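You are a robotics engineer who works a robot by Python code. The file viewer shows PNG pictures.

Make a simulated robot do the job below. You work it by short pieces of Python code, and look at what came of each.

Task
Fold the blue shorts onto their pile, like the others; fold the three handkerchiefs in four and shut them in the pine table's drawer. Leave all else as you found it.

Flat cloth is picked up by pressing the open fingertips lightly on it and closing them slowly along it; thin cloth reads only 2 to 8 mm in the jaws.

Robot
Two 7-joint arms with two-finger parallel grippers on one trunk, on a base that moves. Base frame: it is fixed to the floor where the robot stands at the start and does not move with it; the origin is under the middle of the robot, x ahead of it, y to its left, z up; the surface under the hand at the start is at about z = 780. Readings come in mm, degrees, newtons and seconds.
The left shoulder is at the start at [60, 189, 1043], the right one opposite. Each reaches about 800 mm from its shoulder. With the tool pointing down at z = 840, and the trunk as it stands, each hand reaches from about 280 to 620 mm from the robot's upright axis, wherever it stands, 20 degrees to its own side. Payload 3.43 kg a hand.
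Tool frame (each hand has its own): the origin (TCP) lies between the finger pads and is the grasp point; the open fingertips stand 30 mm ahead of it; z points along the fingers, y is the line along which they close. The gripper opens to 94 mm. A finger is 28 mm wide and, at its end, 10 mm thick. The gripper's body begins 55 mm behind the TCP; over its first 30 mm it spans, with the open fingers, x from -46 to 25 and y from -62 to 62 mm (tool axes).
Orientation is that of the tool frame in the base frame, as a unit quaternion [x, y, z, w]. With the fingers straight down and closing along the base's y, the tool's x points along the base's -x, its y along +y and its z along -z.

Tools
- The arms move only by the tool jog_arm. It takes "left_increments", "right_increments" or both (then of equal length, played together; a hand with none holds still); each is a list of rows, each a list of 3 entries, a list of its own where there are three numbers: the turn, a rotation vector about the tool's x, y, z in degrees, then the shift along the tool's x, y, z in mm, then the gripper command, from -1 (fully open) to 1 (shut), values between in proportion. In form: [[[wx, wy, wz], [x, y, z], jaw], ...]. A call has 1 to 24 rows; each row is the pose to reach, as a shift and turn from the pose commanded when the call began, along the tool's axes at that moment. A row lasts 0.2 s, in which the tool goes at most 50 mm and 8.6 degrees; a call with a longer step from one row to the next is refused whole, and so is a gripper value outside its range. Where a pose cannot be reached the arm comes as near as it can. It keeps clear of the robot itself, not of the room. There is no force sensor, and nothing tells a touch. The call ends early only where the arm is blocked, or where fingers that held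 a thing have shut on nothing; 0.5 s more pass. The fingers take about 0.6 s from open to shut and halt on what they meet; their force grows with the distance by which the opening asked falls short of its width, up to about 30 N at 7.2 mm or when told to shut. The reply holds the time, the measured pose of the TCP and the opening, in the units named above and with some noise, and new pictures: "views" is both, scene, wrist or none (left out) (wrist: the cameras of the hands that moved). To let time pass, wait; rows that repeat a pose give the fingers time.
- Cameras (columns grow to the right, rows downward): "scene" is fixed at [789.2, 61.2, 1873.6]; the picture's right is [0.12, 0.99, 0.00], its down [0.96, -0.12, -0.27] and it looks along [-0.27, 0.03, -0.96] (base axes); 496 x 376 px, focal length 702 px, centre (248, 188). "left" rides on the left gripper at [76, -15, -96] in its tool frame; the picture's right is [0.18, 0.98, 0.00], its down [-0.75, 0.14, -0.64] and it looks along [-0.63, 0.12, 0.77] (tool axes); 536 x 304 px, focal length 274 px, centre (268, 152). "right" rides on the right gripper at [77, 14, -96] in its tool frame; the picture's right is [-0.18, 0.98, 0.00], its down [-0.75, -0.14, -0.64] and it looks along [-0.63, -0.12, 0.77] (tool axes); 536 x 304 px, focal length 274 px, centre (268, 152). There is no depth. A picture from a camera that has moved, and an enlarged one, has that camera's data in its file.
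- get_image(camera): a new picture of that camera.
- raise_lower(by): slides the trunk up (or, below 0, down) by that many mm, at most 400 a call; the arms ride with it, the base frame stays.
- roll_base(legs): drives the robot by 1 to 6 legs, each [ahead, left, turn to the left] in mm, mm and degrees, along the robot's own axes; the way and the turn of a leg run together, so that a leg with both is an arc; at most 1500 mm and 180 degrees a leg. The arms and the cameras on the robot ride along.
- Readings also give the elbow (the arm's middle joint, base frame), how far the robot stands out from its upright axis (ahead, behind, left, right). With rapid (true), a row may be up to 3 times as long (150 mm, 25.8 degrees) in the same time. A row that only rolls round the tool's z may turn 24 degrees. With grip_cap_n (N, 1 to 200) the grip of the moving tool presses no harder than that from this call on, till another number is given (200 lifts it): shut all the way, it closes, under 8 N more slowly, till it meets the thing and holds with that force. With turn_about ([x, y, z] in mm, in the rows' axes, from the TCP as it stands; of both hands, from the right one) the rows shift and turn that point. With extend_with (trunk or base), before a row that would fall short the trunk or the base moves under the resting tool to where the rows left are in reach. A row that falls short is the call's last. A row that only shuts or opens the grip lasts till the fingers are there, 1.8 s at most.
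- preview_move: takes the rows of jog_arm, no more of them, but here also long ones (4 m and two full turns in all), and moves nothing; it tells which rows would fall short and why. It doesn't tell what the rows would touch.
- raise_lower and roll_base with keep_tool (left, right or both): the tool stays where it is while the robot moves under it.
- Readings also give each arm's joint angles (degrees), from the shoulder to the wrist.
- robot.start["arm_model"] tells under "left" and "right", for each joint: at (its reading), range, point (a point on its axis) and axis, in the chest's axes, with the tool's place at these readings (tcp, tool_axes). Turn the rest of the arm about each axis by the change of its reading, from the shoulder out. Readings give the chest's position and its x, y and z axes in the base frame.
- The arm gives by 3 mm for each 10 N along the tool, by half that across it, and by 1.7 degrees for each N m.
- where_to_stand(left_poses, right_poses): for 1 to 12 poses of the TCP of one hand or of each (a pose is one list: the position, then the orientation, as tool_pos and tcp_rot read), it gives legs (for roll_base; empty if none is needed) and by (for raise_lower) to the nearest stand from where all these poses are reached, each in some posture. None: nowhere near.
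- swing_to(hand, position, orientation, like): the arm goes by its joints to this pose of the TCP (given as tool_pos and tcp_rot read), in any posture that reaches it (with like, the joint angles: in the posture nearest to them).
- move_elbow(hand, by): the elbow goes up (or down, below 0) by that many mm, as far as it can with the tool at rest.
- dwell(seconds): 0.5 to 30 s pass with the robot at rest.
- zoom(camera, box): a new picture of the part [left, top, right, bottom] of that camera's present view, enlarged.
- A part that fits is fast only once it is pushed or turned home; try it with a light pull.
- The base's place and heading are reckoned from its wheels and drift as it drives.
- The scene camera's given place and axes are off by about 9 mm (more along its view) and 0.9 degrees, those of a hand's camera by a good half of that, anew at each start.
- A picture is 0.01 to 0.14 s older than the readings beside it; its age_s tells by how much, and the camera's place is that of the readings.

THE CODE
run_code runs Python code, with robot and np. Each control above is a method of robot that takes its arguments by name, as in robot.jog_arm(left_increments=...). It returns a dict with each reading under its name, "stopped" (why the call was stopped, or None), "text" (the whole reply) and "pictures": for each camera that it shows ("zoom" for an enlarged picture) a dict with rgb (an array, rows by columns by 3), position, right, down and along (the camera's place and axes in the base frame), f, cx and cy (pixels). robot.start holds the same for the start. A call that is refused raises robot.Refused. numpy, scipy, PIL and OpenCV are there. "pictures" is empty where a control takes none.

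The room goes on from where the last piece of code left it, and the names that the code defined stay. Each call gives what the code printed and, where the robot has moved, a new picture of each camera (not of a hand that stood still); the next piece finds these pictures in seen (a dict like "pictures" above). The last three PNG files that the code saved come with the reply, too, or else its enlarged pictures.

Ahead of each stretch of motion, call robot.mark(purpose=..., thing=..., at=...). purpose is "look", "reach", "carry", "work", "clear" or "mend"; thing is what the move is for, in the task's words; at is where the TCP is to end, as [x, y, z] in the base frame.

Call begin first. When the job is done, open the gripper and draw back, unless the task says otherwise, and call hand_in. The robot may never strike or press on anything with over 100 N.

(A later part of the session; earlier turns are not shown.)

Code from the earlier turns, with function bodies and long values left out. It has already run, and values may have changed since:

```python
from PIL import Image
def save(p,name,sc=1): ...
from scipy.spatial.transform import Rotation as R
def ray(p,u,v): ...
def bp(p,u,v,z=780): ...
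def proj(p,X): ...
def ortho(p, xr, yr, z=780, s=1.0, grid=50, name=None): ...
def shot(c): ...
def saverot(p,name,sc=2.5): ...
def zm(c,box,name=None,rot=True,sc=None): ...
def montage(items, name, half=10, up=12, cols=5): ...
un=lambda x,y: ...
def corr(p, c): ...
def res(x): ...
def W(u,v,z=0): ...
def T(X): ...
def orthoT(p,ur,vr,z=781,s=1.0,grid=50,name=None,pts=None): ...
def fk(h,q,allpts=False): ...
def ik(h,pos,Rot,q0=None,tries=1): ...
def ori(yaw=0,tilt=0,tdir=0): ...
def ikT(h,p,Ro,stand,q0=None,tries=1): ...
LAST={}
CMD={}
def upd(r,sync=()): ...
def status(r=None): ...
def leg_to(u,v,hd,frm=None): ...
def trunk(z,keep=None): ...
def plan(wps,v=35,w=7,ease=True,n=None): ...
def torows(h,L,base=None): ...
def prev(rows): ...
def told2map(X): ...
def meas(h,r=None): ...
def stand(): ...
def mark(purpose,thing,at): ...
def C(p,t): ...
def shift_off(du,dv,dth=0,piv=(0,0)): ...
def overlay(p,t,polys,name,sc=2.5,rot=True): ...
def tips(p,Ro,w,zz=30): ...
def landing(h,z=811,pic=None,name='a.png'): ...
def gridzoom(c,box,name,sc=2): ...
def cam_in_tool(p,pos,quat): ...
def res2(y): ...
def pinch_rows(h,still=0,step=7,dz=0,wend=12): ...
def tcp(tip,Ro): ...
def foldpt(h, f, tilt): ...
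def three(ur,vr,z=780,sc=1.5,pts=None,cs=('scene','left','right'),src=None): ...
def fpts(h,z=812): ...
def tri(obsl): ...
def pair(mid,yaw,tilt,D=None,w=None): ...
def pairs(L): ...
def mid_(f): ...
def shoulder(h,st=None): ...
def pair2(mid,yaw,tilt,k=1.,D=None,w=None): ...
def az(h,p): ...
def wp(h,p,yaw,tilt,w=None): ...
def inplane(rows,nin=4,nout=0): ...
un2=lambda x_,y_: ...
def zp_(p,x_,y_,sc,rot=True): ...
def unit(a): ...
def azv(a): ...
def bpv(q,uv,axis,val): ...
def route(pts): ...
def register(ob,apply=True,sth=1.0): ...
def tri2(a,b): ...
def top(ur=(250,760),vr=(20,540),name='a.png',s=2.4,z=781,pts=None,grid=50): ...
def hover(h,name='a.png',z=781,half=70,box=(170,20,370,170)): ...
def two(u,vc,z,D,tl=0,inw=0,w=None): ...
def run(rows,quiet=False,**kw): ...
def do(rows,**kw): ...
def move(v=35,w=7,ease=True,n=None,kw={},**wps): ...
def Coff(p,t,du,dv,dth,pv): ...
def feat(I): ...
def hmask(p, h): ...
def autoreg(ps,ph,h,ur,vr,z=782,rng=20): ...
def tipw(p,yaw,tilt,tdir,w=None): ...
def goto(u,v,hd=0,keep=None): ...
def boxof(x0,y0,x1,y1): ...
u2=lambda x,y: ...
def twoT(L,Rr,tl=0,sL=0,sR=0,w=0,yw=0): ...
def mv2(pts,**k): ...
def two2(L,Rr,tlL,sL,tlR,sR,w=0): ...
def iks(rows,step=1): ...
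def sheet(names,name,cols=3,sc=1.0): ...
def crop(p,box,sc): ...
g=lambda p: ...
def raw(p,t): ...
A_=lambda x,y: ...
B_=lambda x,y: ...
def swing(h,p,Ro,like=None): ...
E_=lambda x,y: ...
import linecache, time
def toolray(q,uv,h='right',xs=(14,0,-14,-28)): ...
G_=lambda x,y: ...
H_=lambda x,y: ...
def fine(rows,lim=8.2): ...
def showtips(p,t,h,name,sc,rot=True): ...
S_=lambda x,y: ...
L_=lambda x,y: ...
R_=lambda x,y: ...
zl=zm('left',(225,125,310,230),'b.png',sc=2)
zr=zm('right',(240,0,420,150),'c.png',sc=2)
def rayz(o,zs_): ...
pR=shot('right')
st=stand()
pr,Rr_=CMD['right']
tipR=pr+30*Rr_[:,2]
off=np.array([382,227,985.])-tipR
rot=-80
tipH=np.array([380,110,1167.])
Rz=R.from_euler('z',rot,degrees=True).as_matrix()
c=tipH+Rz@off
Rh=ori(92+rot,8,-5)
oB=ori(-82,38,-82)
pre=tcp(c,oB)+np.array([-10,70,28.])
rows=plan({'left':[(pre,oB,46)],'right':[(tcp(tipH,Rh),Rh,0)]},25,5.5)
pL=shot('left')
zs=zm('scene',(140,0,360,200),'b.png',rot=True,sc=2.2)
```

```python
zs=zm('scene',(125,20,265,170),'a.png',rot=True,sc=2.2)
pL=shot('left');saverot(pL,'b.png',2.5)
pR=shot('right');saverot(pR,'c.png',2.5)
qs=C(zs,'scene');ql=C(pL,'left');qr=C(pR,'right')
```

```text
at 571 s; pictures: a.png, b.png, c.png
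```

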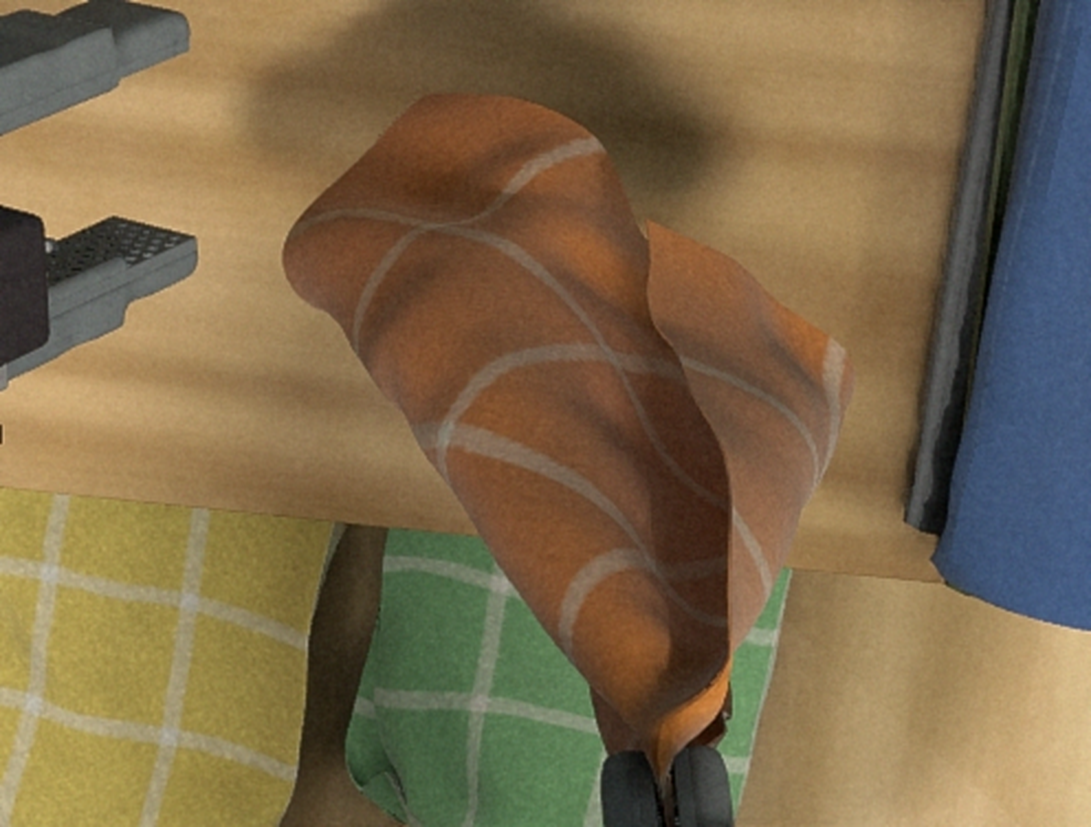

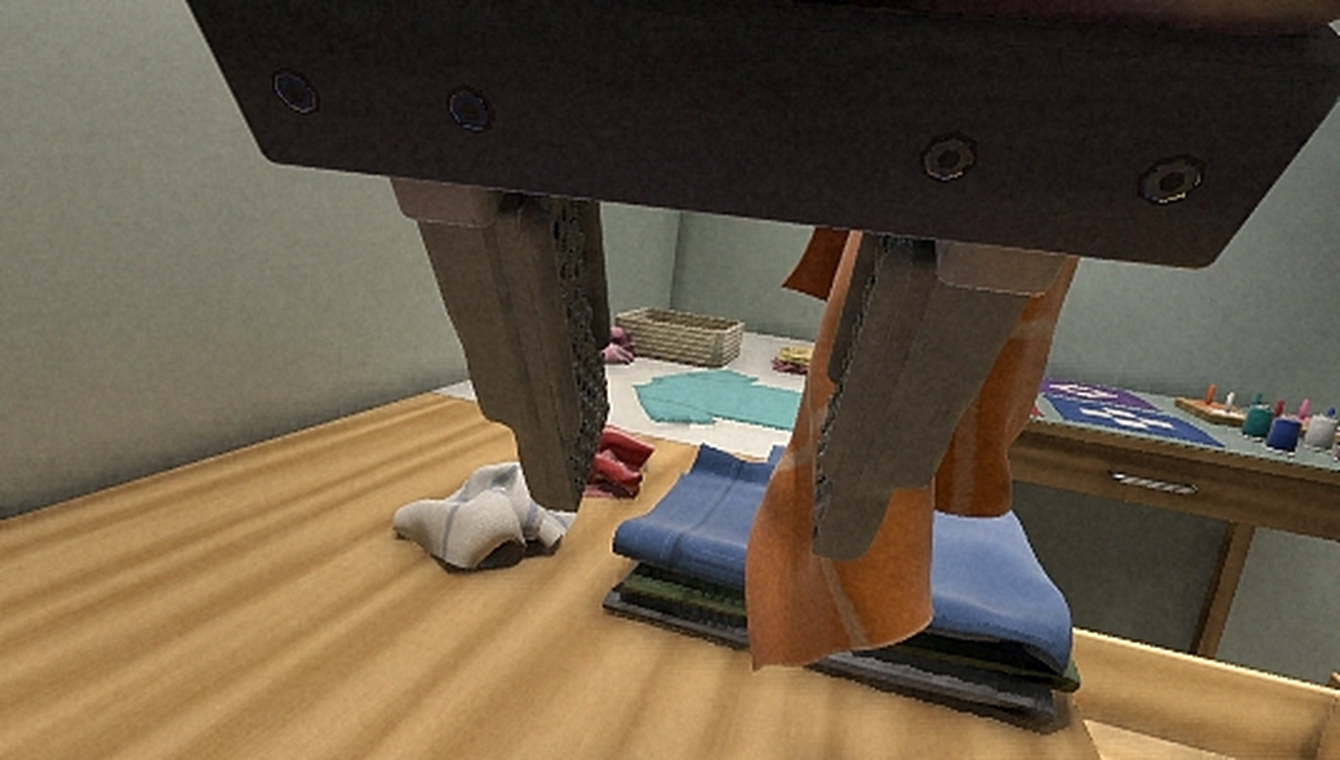

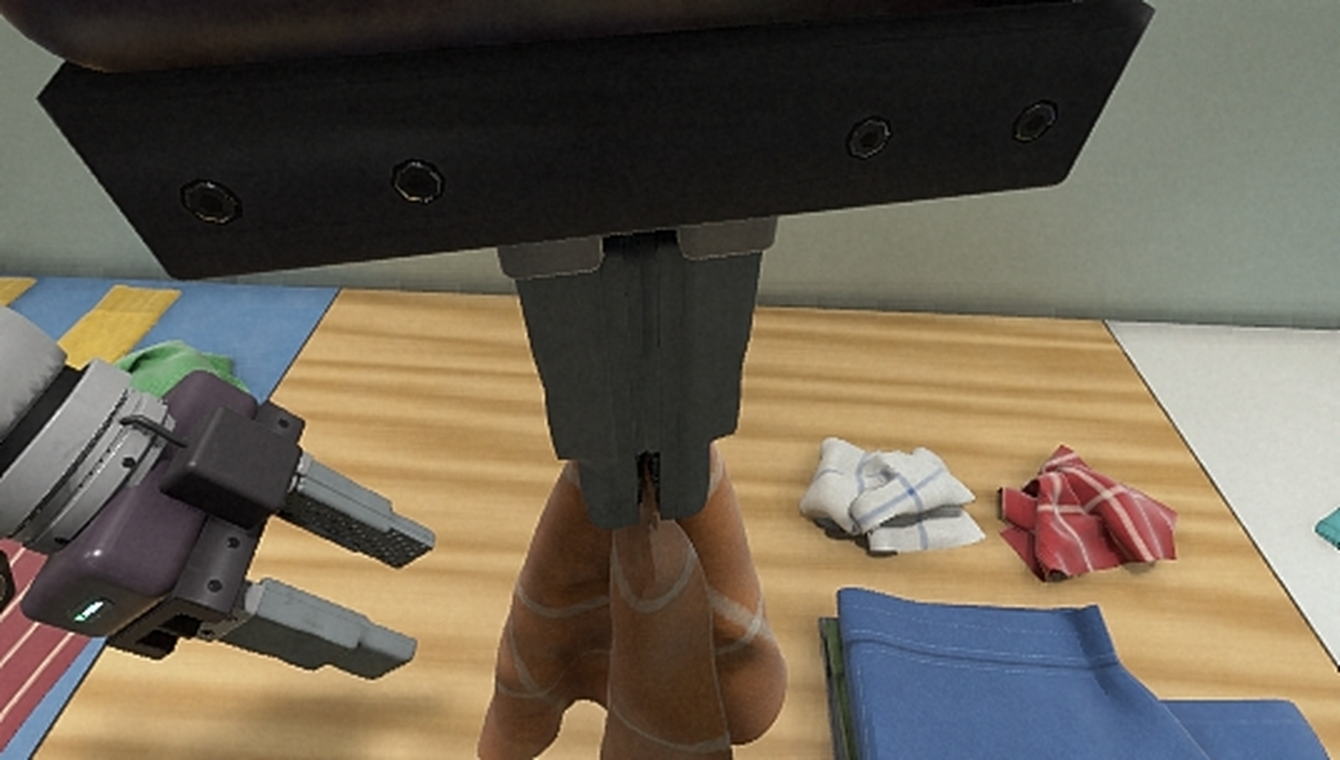

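```python
S_=lambda x,y:(qs,zp_(zs,x,y,2.2));L_=lambda x,y:(ql,un(x,y));R_=lambda x,y:(qr,un(x,y))
print('N1',tri([S_(648,222),L_(783,287)]))
print('low',tri([S_(430,95),L_(755,670)]),tri([S_(500,95),L_(755,670)]))
print('lobe line',tri([S_(305,215),L_(862,645)]))
print('right lobe',tri([S_(850,375),R_(785,700)]))
print('hem pt',tri([S_(650,300),L_(815,230)]))
for a in[(648,222),(720,255),(838,340),(685,370),(730,505),(727,620)]:print(a,rayz(S_(*a),(1120,1060,1000,960,920)))
zl=zm('left',boxof(740,200,900,330),'a.png',sc=2)
Image.open('a.png').point(lambda x:min(255,int(255*(x/255)**0.7*1.05))).save('a.png')
```

```text
N1 (array([ 448.7,  112.2, 1009.6]), [array([-0.1, -3.5]), array([ 2. , -0.4])])
low (array([433.4, 158.2, 882.6]), [array([-0.6, -3.7]), array([ 2.6, -0.5])]) (array([433.3, 138.5, 870.5]), [array([-0.2, -1.2]), array([ 0.8, -0.1])])
lobe line (array([405.8, 189.7, 918.7]), [array([-0. , -7.4]), array([ 6.3, -0.7])])
right lobe (array([406.7,  51.4, 982.3]), [array([-2.9, -0.4]), array([ 1.5, -0.1])])
hem pt (array([ 438.9,  112.4, 1032. ]), [array([ 0. , -0.6]), array([ 0.3, -0.1])])
(648, 222) [[489.0, 128.0, 1120.0], [468.0, 119.0, 1060.0], [447.0, 111.0, 1000.0], [433.0, 106.0, 960.0], [419.0, 100.0, 920.0]]
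(720, 255) [[484.0, 112.0, 1120.0], [462.0, 102.0, 1060.0], [441.0, 93.0, 1000.0], [427.0, 86.0, 960.0], [412.0, 80.0, 920.0]]
(838, 340) [[468.0, 84.0, 1120.0], [445.0, 73.0, 1060.0], [422.0, 61.0, 1000.0], [407.0, 53.0, 960.0], [392.0, 45.0, 920.0]]
(685, 370) [[457.0, 115.0, 1120.0], [434.0, 106.0, 1060.0], [410.0, 97.0, 1000.0], [395.0, 91.0, 960.0], [379.0, 84.0, 920.0]]
(730, 505) [[428.0, 102.0, 1120.0], [402.0, 91.0, 1060.0], [376.0, 81.0, 1000.0], [359.0, 74.0, 960.0], [342.0, 67.0, 920.0]]
(727, 620) [[401.0, 98.0, 1120.0], [373.0, 88.0, 1060.0], [345.0, 77.0, 1000.0], [327.0, 70.0, 960.0], [308.0, 63.0, 920.0]]
at 571 s; pictures: a.png
```

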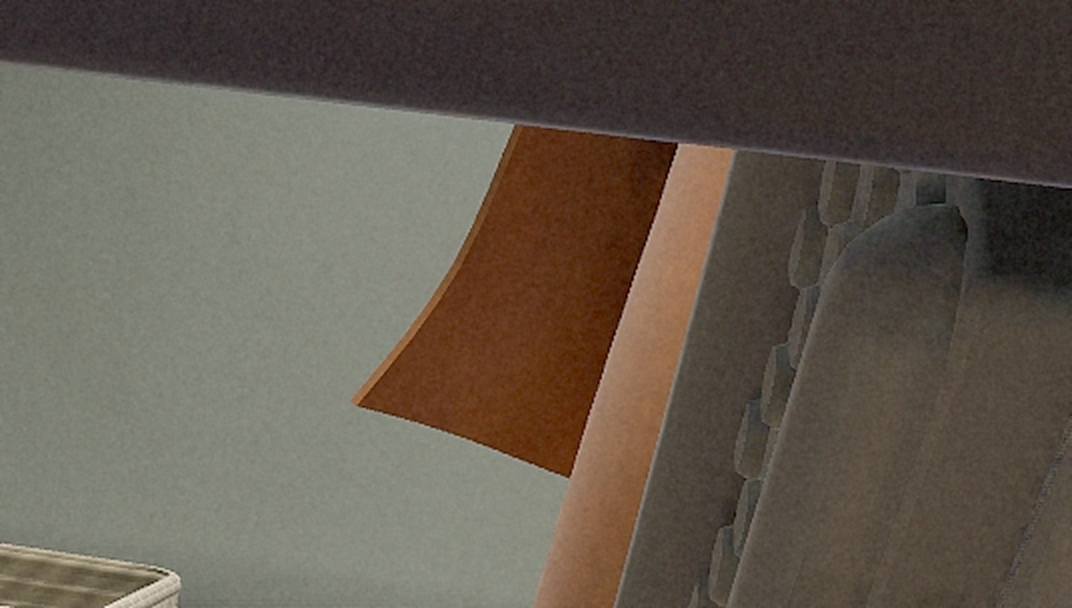

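```python
def frame(a,b,ang,ysgn):
    """a: top hem direction from the corner, b: other hem; tool z at ang from a in the sheet; -x toward a"""
    a=np.array(a,float);a/=np.linalg.norm(a);b=np.array(b,float);e=b-a*(a@b);e/=np.linalg.norm(e)
    t=np.radians(ang);z=a*np.cos(t)+e*np.sin(t);x=-(a*np.sin(t)-e*np.cos(t));y=np.cross(z,x)
    return np.stack([x,y,z],1),a,e
N1=np.array([448.7,112.2,1009.6]);a0=np.array([-0.4,0,0.92]);b0=np.array([-0.4,-0.85,-0.35])
pr,Rr_=CMD['right'];tipR=pr+30*Rr_[:,2];off=N1-tipR;print(off)
st=stand()
for rot in(35,50,65):
  for tipH in[(400,100,1117)]:
    Rz=R.from_euler('z',rot,degrees=True).as_matrix();c=np.array(tipH)+Rz@off
    for ang in(105,115,125):
        o,a,e=frame(Rz@a0,Rz@b0,ang,1)
        q,er=ikT('left',tcp(c,o),o,st,q0=LAST['left_joint angles']);q2,e2=ikT('left',tcp(c,o)-70*o[:,2],o,st,q0=q);print(rot,ang,c,o[:,2],o[:,1],np.round(q),round(er),np.round(q2),round(e2))
```

```text
[  68.7    2.2 -157.4]
35 105 [455.  141.2 959.6] [ 0.2 -0.9 -0.4] [0.9 0.  0.3] [  -7.   35.   95.   16.   91.   55. -165.] 12 [   1.   22.   88.   44.   87.   55. -172.] 26
35 115 [455.  141.2 959.6] [ 0.2 -0.8 -0.6] [0.9 0.  0.3] [  -9.   29.   87.   35.   93.   47. -168.] 0 [  -0.   14.   91.   46.   86.   52. -169.] 0
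35 125 [455.  141.2 959.6] [ 0.3 -0.7 -0.7] [0.9 0.  0.3] [ -13.   20.   92.   36.   89.   35. -161.] 0 [  -7.    2.   95.   50.   83.   39. -160.] 0
50 105 [442.5 154.  959.6] [ 0.4 -0.8 -0.4] [0.9 0.3 0.3] [  -6.   28.   95.   33.  106.   53. -172.] 18 [   3.   13.   95.   51.   97.   55. -172.] 27
50 115 [442.5 154.  959.6] [ 0.4 -0.7 -0.6] [0.9 0.3 0.3] [ -11.   18.   95.   43.  110.   41. -172.] 14 [  -3.    1.   95.   62.  102.   44. -172.] 18
50 125 [442.5 154.  959.6] [ 0.4 -0.6 -0.7] [0.9 0.3 0.3] [ -17.   11.   95.   48.  115.   28. -172.] 7 [ -11.   -8.   95.   68.  110.   31. -172.] 7
65 105 [427.  163.2 959.6] [ 0.6 -0.7 -0.4] [0.8 0.5 0.3] [ -10.   19.   95.   48.  120.   48. -172.] 48 [  -1.    2.   95.   68.  111.   50. -172.] 57
65 115 [427.  163.2 959.6] [ 0.6 -0.6 -0.6] [0.8 0.5 0.3] [ -15.   10.   95.   54.  125.   34. -172.] 39 [  -9.  -10.   95.   76.  120.   36. -172.] 43
65 125 [427.  163.2 959.6] [ 0.6 -0.4 -0.7] [0.8 0.5 0.3] [ -21.    5.   95.   56.  131.   21. -172.] 29 [ -18.  -17.   95.   78.  128.   22. -172.] 29
at 571 s; pictures: none, as the robot has not moved
```

```python
rot=28;tipH=np.array([400,110,1117.])
Rz=R.from_euler('z',rot,degrees=True).as_matrix();c=tipH+Rz@off
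oB,a,e=frame(Rz@a0,Rz@b0,118,1)
oB=oB@R.from_rotvec([0,0,np.radians(6)]).as_matrix();print(c,oB)
Rh=Rz@Rr_
tB=c+15*a+17*e
pre=tcp(tB,oB)-62*oB[:,2]
rows=plan({'left':[(pre,oB,36)],'right':[(tcp(tipH,Rh),Rh,0)]},14,3.5);iks(rows,5)
q,er=ikT('left',tcp(tB,oB),oB,stand(),q0=LAST['left_joint angles']);print(np.round(q),er,pre)
mark('reach','orange handkerchief, second corner',tcp(tB,oB))
do(rows);robot.dwell(seconds=2.0)
pL=shot('left');saverot(pL,'a.png',2.5)
zs=zm('scene',(140,30,320,200),'b.png',rot=True,sc=2.2);showtips(zs,'scene',['right','left'],'b.png',2.2)
```

```text
[459.6 144.2 959.6] [[ 0.4  0.9  0.2]
 [ 0.6 -0.1 -0.8]
 [-0.7  0.4 -0.6]]
left [  -1.   22.   73.   54.   63.   44. -135.] 0.0
left [  -3.   18.   81.   49.   73.   47. -155.] 0.0
left [  -4.   17.   86.   44.   79.   51. -169.] 0.0
right [-19.  14.   4. 119.  -5.  36.   9.] 0.0
right [-17.  17.   6. 118.  -1.  31. -10.] 0.0
right [-15.  21.   7. 117.   2.  28. -27.] 0.0
[ -11.   29.   83.   35.   84.   47. -169.] 0.003176553424883195 [ 439.9  196.2 1026.1]
11 rows: every row is in reach
t 574.6 stand [ -23.9  198.1   -0.6 1274.5]
left [ 439.9  195.1 1026.1] err [ 0. -1.  0.] rot err 0.2 w 38.1 q [  -4.1   15.2   87.2   44.7   79.2   50.9 -169.6]
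right [ 396.5  108.5 1146.6] err [ 0.3  0.1 -0.1] rot err 0.1 w 3.0 q [-15.8  19.6   7.5 117.3   2.6  27.7 -26.8]
at 577 s; pictures: scene, right, left, a.png, b.png
```

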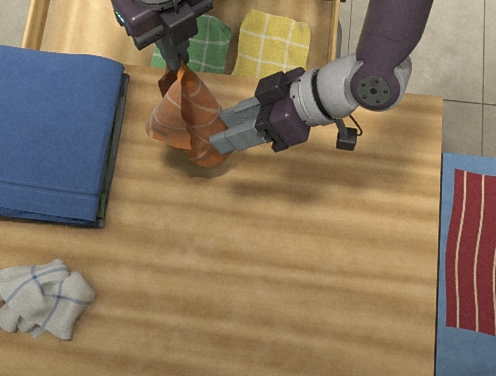

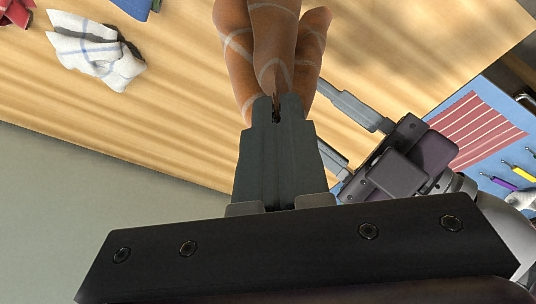

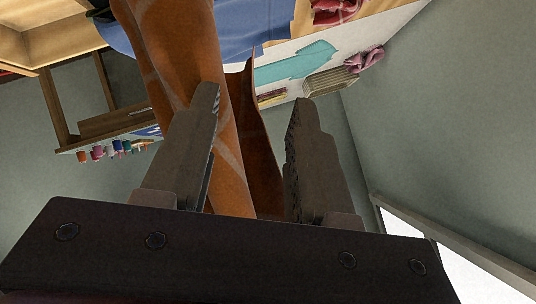

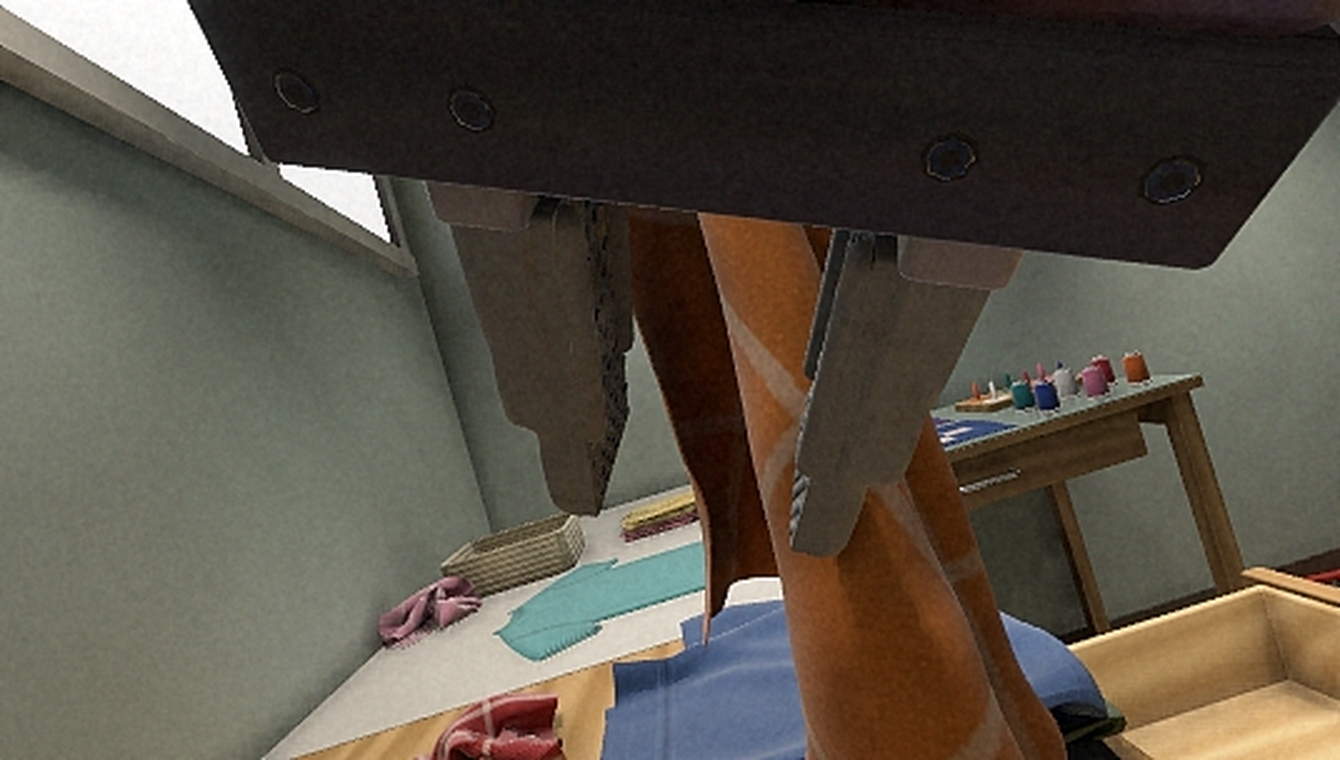

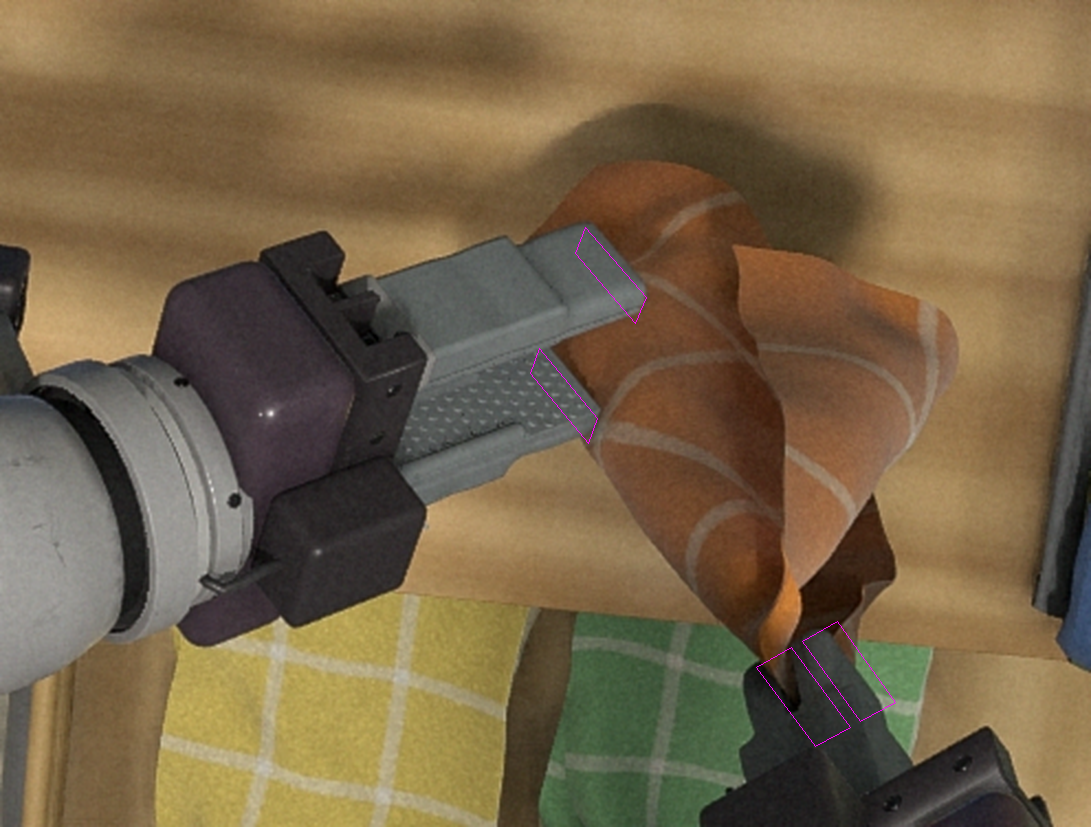

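```python
qs=C(zs,'scene');ql=C(pL,'left')
p,Ro=meas('left')
for nm,a_,b_ in[('N1',(733,244),(706,645)),('hem line',(757,347),(677,427)),('hem2',(830,262),(745,578))]:
    X,r=tri([S_(*a_),L_(*b_)]);print(nm,X,r,'tool',Ro.T@(X-p))
print(toolray(ql,un(706,645),'left').round(1))
```

```text
N1 [457.2 129.9 959.3] [array([-0.1, -4.1]), array([ 3. , -2.4])] tool [12.4 -2.9 94.1]
hem line [ 447.9  126.6 1018.1] [array([ 0.5, -4.2]), array([ 2.9, -2.1])] tool [-33.2  13.8  59.5]
hem2 [447.8 102.  963.2] [array([  1.4, -17. ]), array([11.1, -8. ])] tool [-11.2  -5.7 112. ]
[[ 14.   -4.8  84.5]
 [  0.   -4.4 122.7]
 [-14.   -4.  160.8]
 [-28.   -3.6 198.9]]
at 577 s; pictures: none, as the robot has not moved
```

```python
pc,Rc=CMD['left']
pg=pc+Rc@np.array([-1,1.5,73.])
mark('reach','orange handkerchief, second corner',pg)
move(v=16,left=[(pg,Rc,30)])
pL=shot('left');saverot(pL,'a.png',2.5)
zs=zm('scene',(140,70,280,190),'b.png',rot=True,sc=2.2)
```

```text
7 rows: every row is in reach
t 579.0 stand [ -23.9  198.1   -0.6 1274.5]
left [452.8 138.4 983. ] err [ 0.7 -0.3  0.2] rot err 0.2 w 31.8 q [ -12.3   30.2   82.8   34.5   85.6   46.6 -169. ]
right [ 395.5  108.  1146.5] err [-0.6 -0.3 -0.2] rot err 0.1 w 3.0 q [-15.9  19.4   7.5 117.5   2.6  27.6 -26.8]
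at 580 s; pictures: scene, left, a.png, b.png
```

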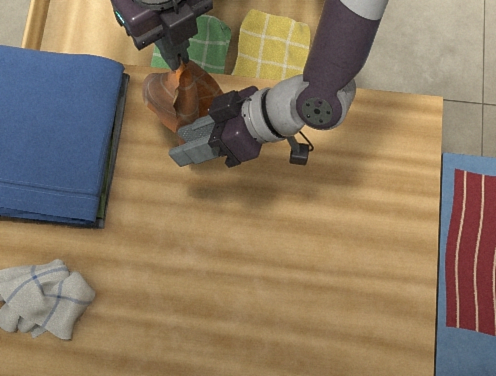

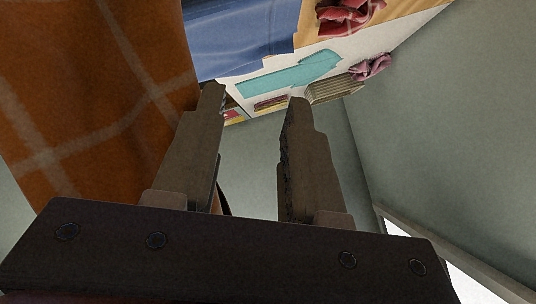

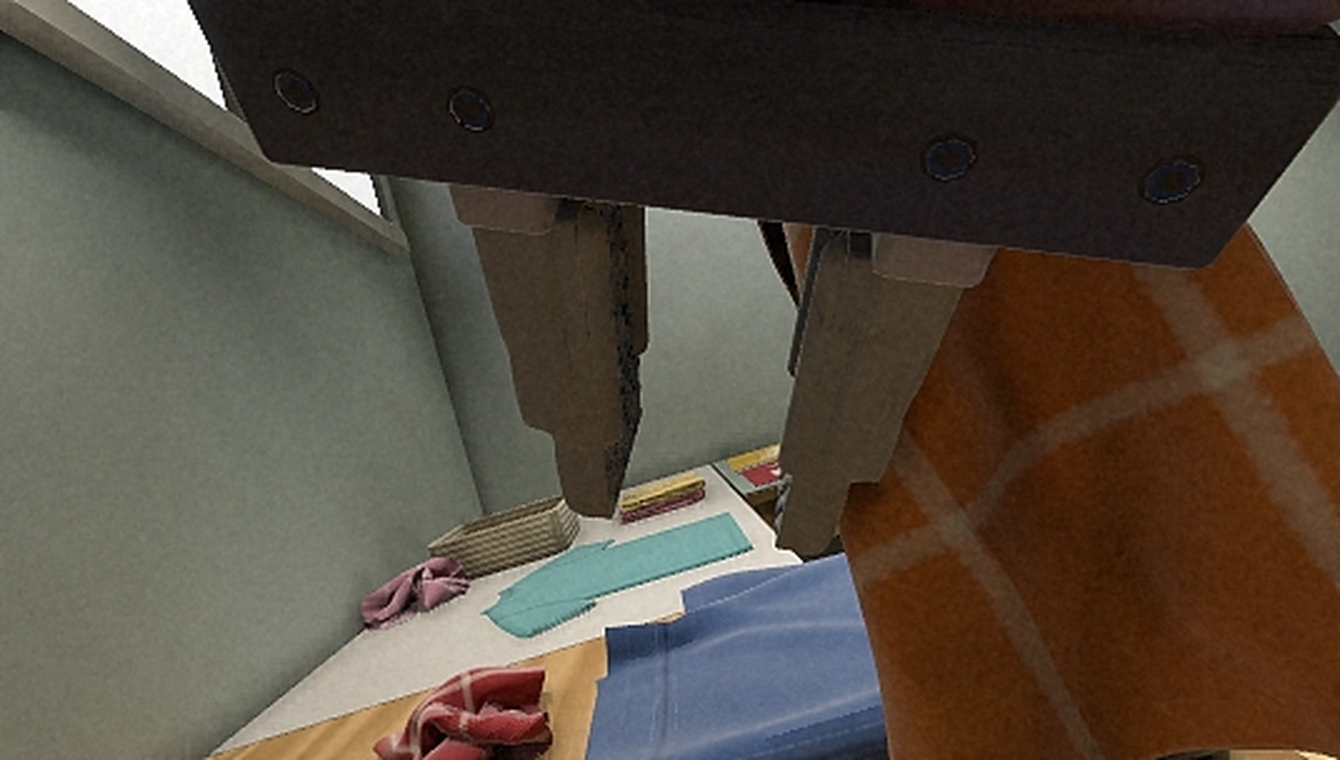

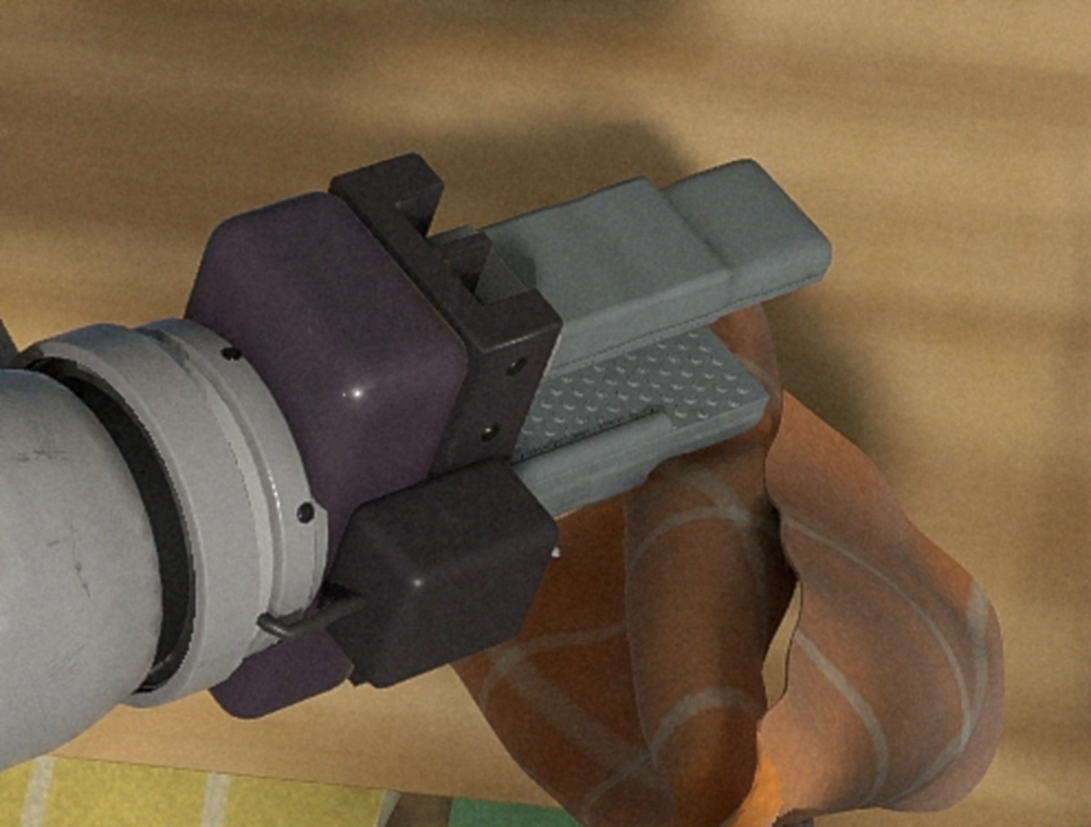

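```python
pc,Rc=CMD['left']
Rn=R.from_euler('z',-14,degrees=True).as_matrix()@Rc@R.from_rotvec([0,0,np.radians(6)]).as_matrix()
tipN=pc+Rc@np.array([0,12,30-36.])
mark('mend','orange handkerchief, second corner',tcp(tipN,Rn))
rows=plan({'left':[(tcp(tipN,Rn),Rn,26)]},8,3);iks(rows,3);do(rows)
robot.dwell(seconds=3.0)
pL=shot('left');saverot(pL,'a.png',2.5)
zs=zm('scene',(140,70,280,190),'b.png',rot=True,sc=2.2)
```

```text
left [ -12.   32.   81.   34.   84.   47. -168.] 0.0
left [  -9.   34.   76.   33.   75.   53. -169.] 0.0
left [  -8.   37.   65.   42.   69.   55. -172.] 7.1
left [  -8.   37.   65.   42.   69.   55. -172.] 9.0
8 rows: left hand would fall short: row 7, 8 (row 7: joint 6, 7 at its end (1 is at the shoulder); short by 5.0 mm and 2.0 degrees; another posture of the arm reaches the last pose; with extend_with the robot looks for a place from which the rows are in reach)
Traceback (most recent call last):
  File "code228", line 5, in <module>
    rows=plan({'left':[(tcp(tipN,Rn),Rn,26)]},8,3);iks(rows,3);do(rows)
                                                               ~~^^^^^^
  File "code87", line 18, in do
    if 'every row' not in r['text']: raise Exception('not in reach')
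                                     ^^^^^^^^^^^^^^^^^^^^^^^^^^^^^^^
Exception: not in reach
at 581 s; pictures: scene
```

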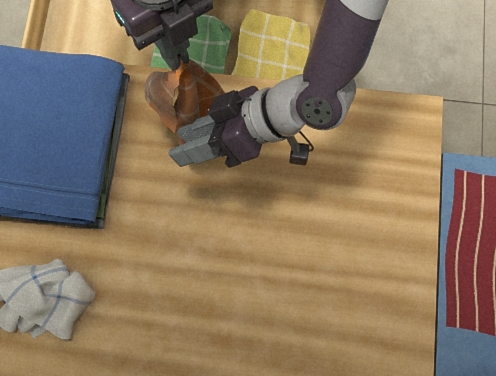

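```python
Rn=R.from_euler('z',-12,degrees=True).as_matrix()@Rc@R.from_rotvec([0,np.radians(6),0]).as_matrix()
print(Rn)
rows=plan({'left':[(tcp(tipN,Rn),Rn,26)]},8,3);iks(rows,3);do(rows)
robot.dwell(seconds=3.0)
pL=shot('left');saverot(pL,'a.png',2.5)
zs=zm('scene',(140,70,280,190),'b.png',rot=True,sc=2.2)
```

```text
[[ 0.5  0.8  0. ]
 [ 0.6 -0.3 -0.7]
 [-0.6  0.4 -0.7]]
left [ -12.   31.   81.   34.   84.   47. -168.] 0.0
left [ -10.   30.   77.   36.   74.   49. -165.] 0.0
left [  -9.   29.   75.   37.   68.   50. -163.] 0.0
7 rows: every row is in reach
t 582.4 stand [ -23.9  198.1   -0.6 1274.5]
left [ 460.9  163.3 1011.7] err [ 0.3 -0.3 -0.1] rot err 0.3 w 25.9 q [  -9.3   27.8   75.8   38.3   68.1   50.2 -162.9]
right [ 395.8  108.  1146.6] err [-0.3 -0.4 -0.1] rot err 0.1 w 3.0 q [-15.8  19.4   7.5 117.4   2.6  27.6 -26.9]
at 586 s; pictures: scene, left, a.png, b.png
```

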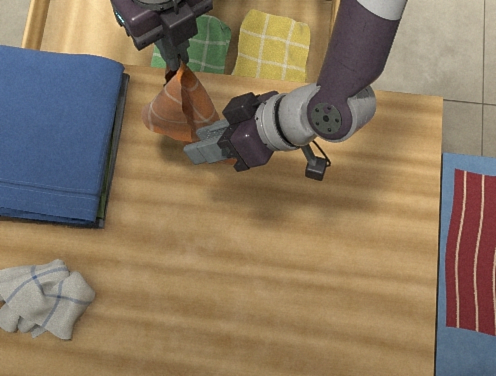

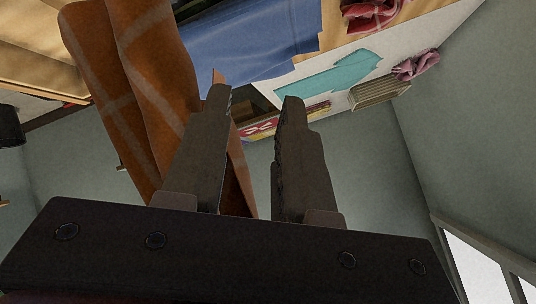

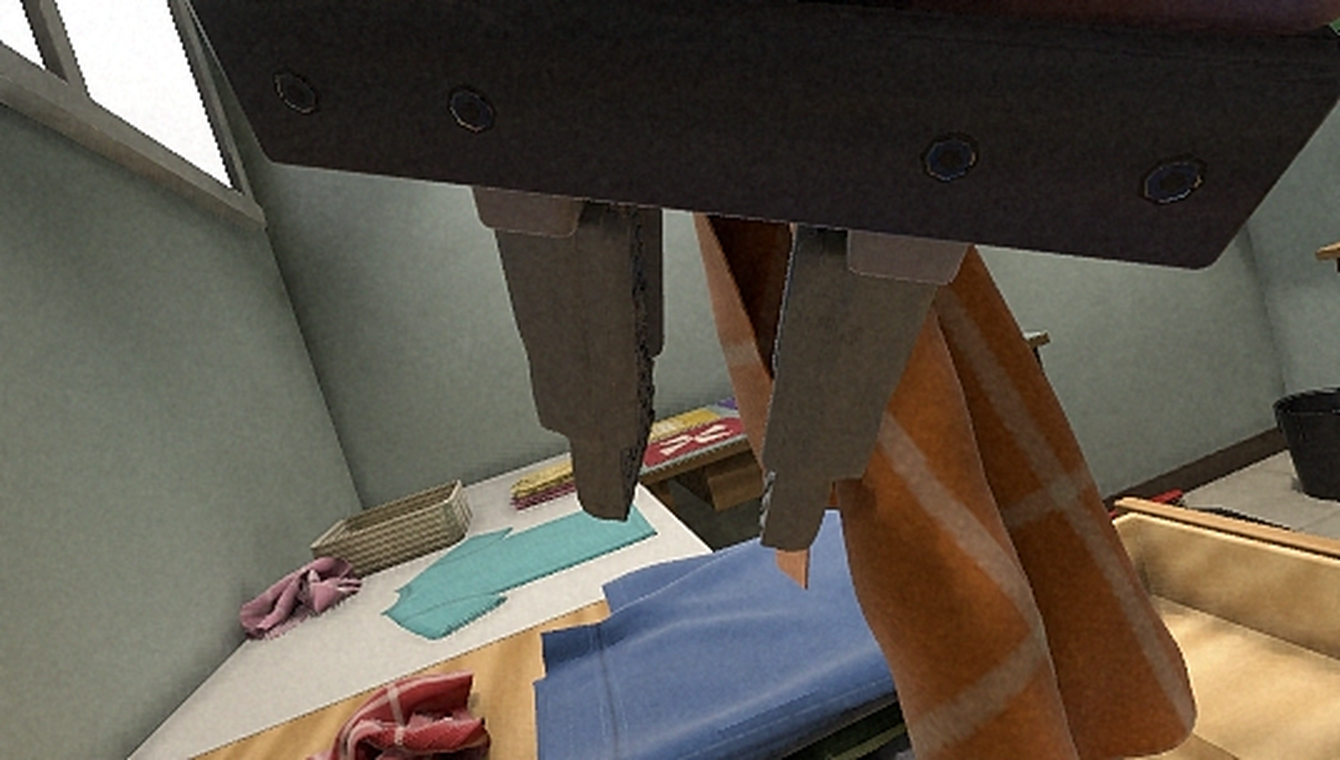

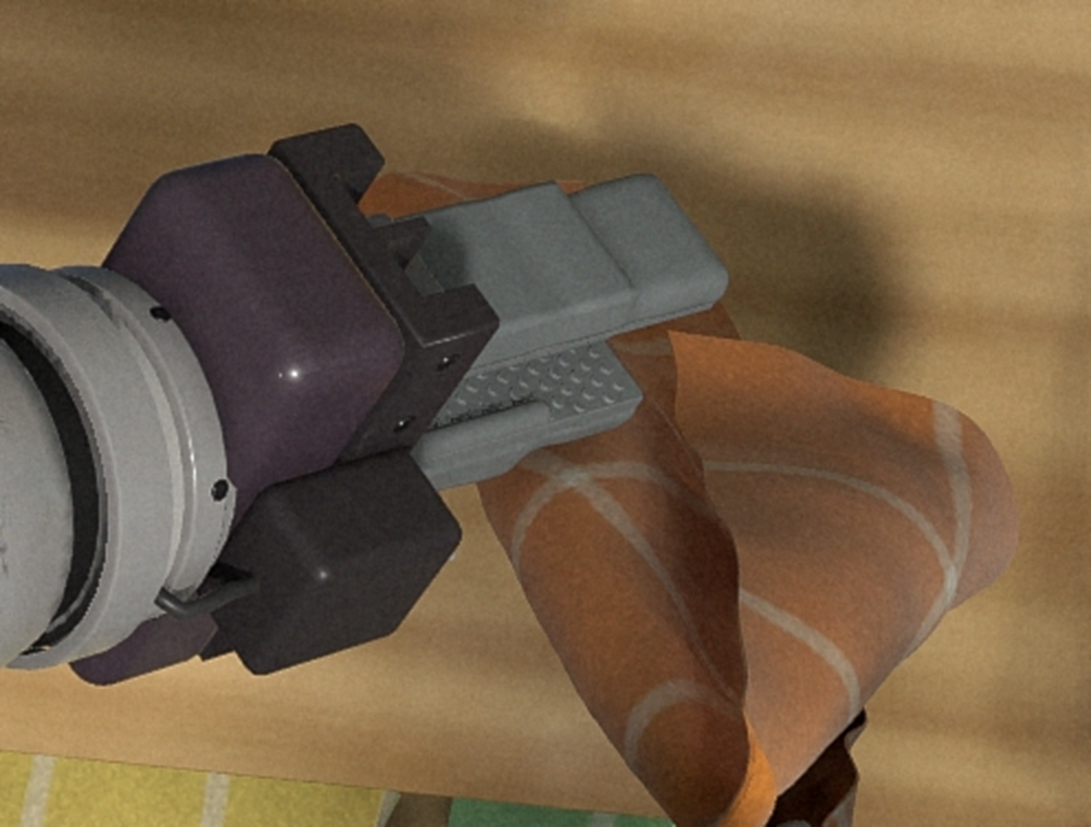

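```python
qs=C(zs,'scene');ql=C(pL,'left')
p,Ro=meas('left')
for nm,a_,b_ in[('N1',(668,331),(806,588)),('hem line',(705,467),(757,350))]:
    X,r=tri([S_(*a_),L_(*b_)]);print(nm,X,r,'tool',Ro.T@(X-p))
print(toolray(ql,un(806,588),'left').round(1))
print(toolray(ql,un(850,560),'left').round(1))
I=Image.new('RGB',(1300,600))
for i in range(6):
    pp=shot('left');I.paste(crop(pp,(280,150,366,270),2.5),(i*216,0));ps=shot('scene');I.paste(crop(ps,(270,200,356,320),2.5),(i*216,300));time.sleep(0.05)
I.save('a.png')
```

```text
N1 [445.4 129.7 956.1] [array([ 1.2, -4. ]), array([ 2.6, -1.8])] tool [  5.5 -24.9  61.7]
hem line [ 438.6  125.7 1013.6] [array([ 1.4, -3.1]), array([ 2. , -1.3])] tool [-35.3  -5.6  25.2]
[[ 14.  -23.8  41.3]
 [  0.  -27.5  70.3]
 [-14.  -31.1  99.2]
 [-28.  -34.7 128.2]]
[[ 14.  -29.9  26.4]
 [  0.  -34.8  52.2]
 [-14.  -39.7  77.9]
 [-28.  -44.7 103.7]]
at 586 s; pictures: a.png
```

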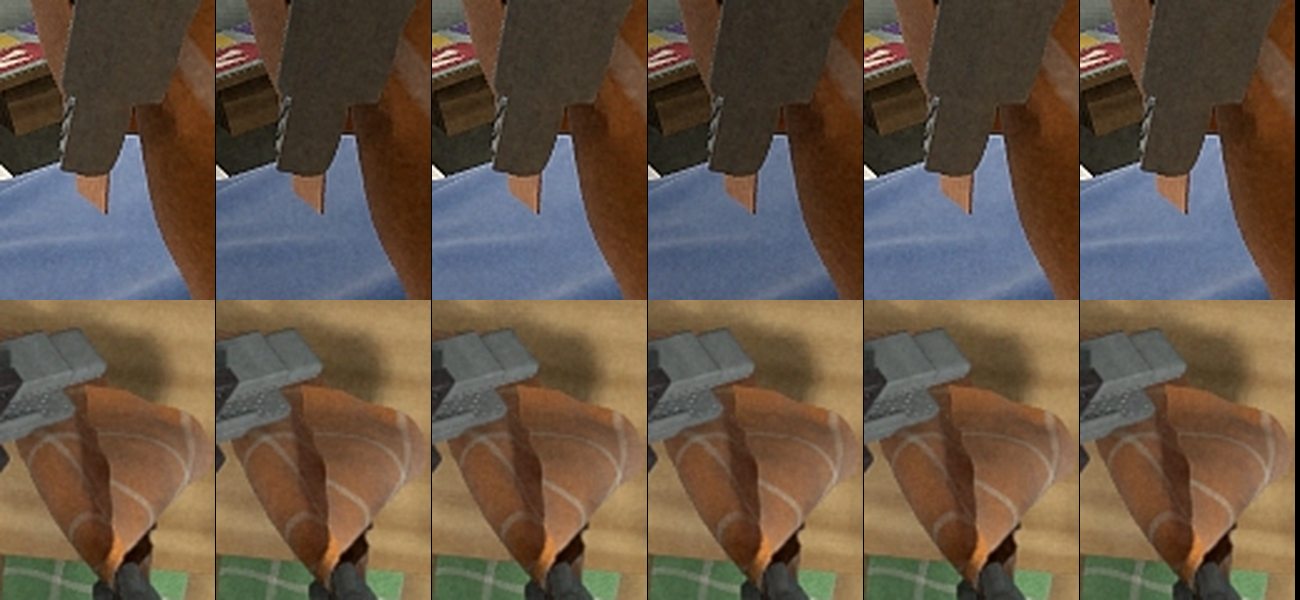

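```python
for nm,a_,b_ in[('cross',(572,478),(880,415)),('lobe line',(640,345),(915,745)),('l2',(515,560),(935,340))]:
    X,r=tri([S_(*a_),L_(*b_)]);print(nm,X,r,'tool',Ro.T@(X-p))
print('tips',p+30*Ro[:,2],Ro)
robot.dwell(seconds=1.3)
pL2=shot('left');saverot(pL2,'a.png',2.5)
pR=shot('right');saverot(pR,'b.png',2.5)
```

```text
cross [425.5 149.2 994. ] [array([ 2.5, -4.4]), array([ 3.7, -2.1])] tool [-16.3 -32.6  20.8]
lobe line [427.7 129.6 908.5] [array([-0. ,  0.1]), array([-0.1,  0.1])] tool [ 24.9 -59.4  93.4]
l2 [ 413.4  159.  1007.1] [array([ 1.5, -2. ]), array([ 1.9, -1.1])] tool [-24.8 -40.7   4.2]
tips [462.2 141.3 991.3] [[ 0.5  0.8  0. ]
 [ 0.6 -0.3 -0.7]
 [-0.6  0.4 -0.7]]
at 587 s; pictures: scene, a.png, b.png
```

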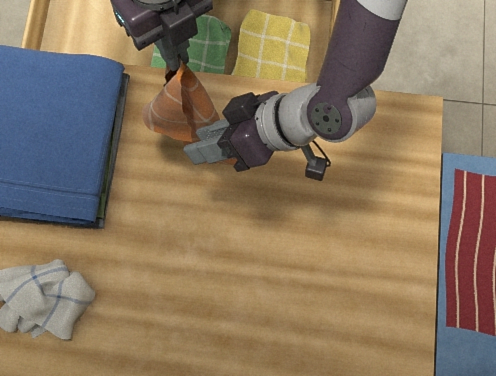

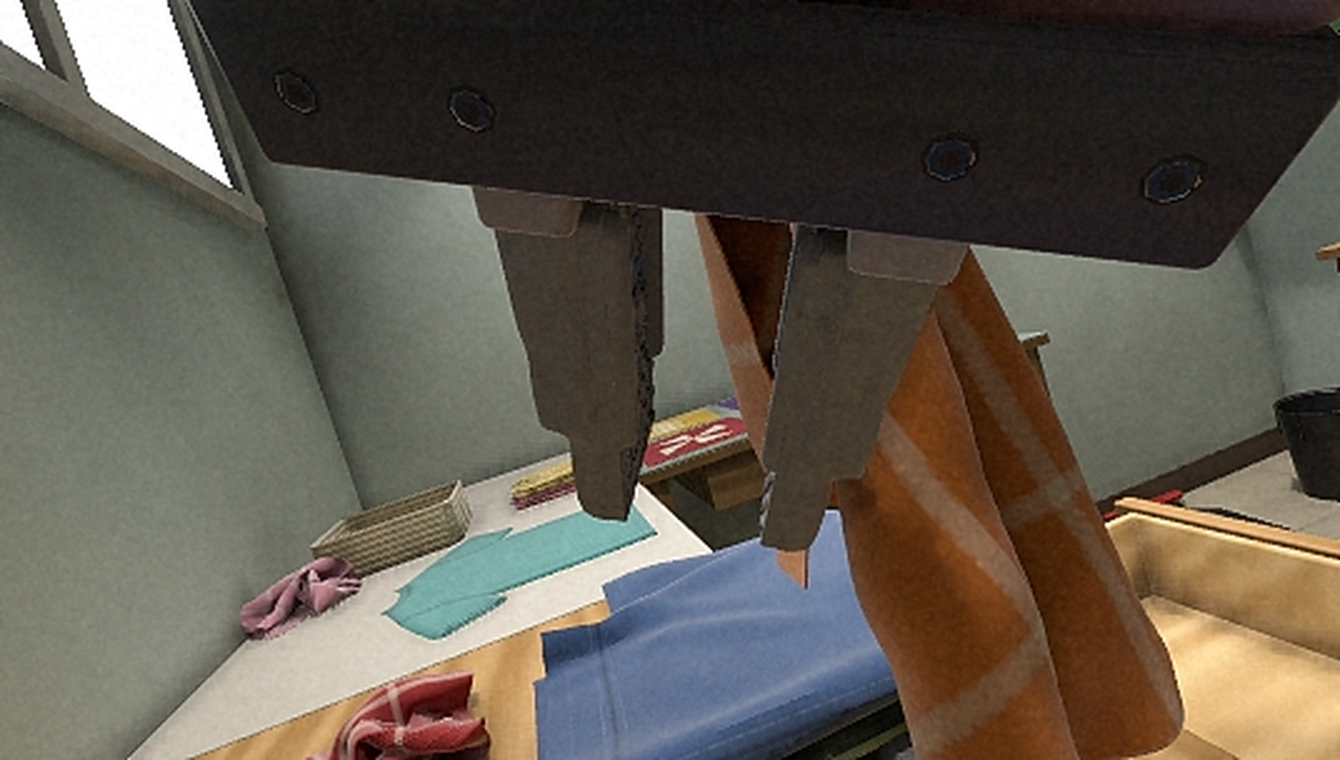

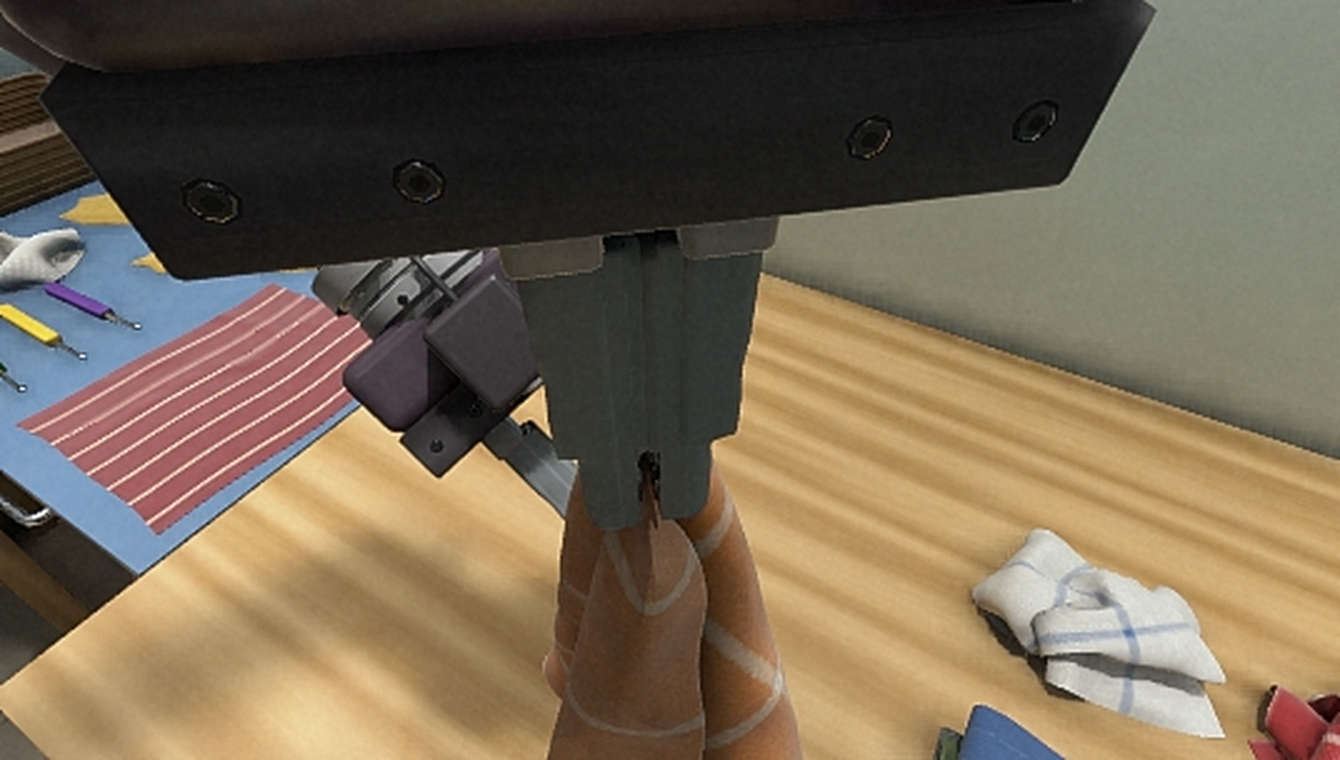

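```python
pr,Rr_=CMD['right'];tipR=pr+30*Rr_[:,2]
Rz=R.from_euler('z',35,degrees=True).as_matrix();tipH=tipR+[15,-10,0]
c=tipH+Rz@(np.array([457,130,959.])-tipR);print(c)
Rh=Rz@Rr_
oB=ori(-92,47,-92)
tB=c+np.array([6,-16,8.])
pre=tcp(tB,oB)-48*oB[:,2]
rows=plan({'left':[(pre+[10,8,0],R.from_matrix([CMD['left'][1],oB]).mean().as_matrix(),28),(pre,oB,28)],'right':[(tcp((tipR+tipH)/2,R.from_euler('z',14,degrees=True).as_matrix()@Rr_),R.from_euler('z',14,degrees=True).as_matrix()@Rr_,0),(tcp(tipH,Rh),Rh,0)]},10,3.5);iks(rows,5)
print(pre,CMD['left'][0])
do(rows);robot.dwell(seconds=3.0)
pL=shot('left');saverot(pL,'a.png',2.5)
zs=zm('scene',(140,70,280,190),'b.png',rot=True,sc=2.2)
```

```text
[450.2 149.1 959. ]
left [  -8.   30.   74.   38.   67.   51. -161.] 0.0
left [  -4.   32.   68.   41.   63.   55. -145.] 0.0
left [  -5.   32.   65.   46.   63.   55. -134.] 0.0
left [  -6.   32.   65.   46.   63.   55. -133.] 0.0
right [-15.  21.   7. 116.   3.  28. -29.] 0.0
right [-13.  22.   7. 114.   7.  30. -52.] 0.0
right [-11.  23.   7. 111.  11.  33. -72.] 0.0
right [-11.  24.   7. 111.  11.  34. -74.] 0.0
[ 458.2  190.1 1020.2] [ 460.6  163.6 1011.8]
12 rows: every row is in reach
t 589.9 stand [ -23.9  198.1   -0.6 1274.6]
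left [ 457.9  189.5 1020.4] err [-0.3 -0.6  0.2] rot err 0.2 w 28.9 q [  -5.5   29.6   68.1   45.6   63.6   54.5 -133.3]
right [ 412.4   95.5 1146.2] err [-0.4 -0.9 -0.5] rot err 0.4 w 3.0 q [-10.8  22.2   7.8 112.   11.3  33.3 -73.8]
at 594 s; pictures: scene, right, left, a.png, b.png
```

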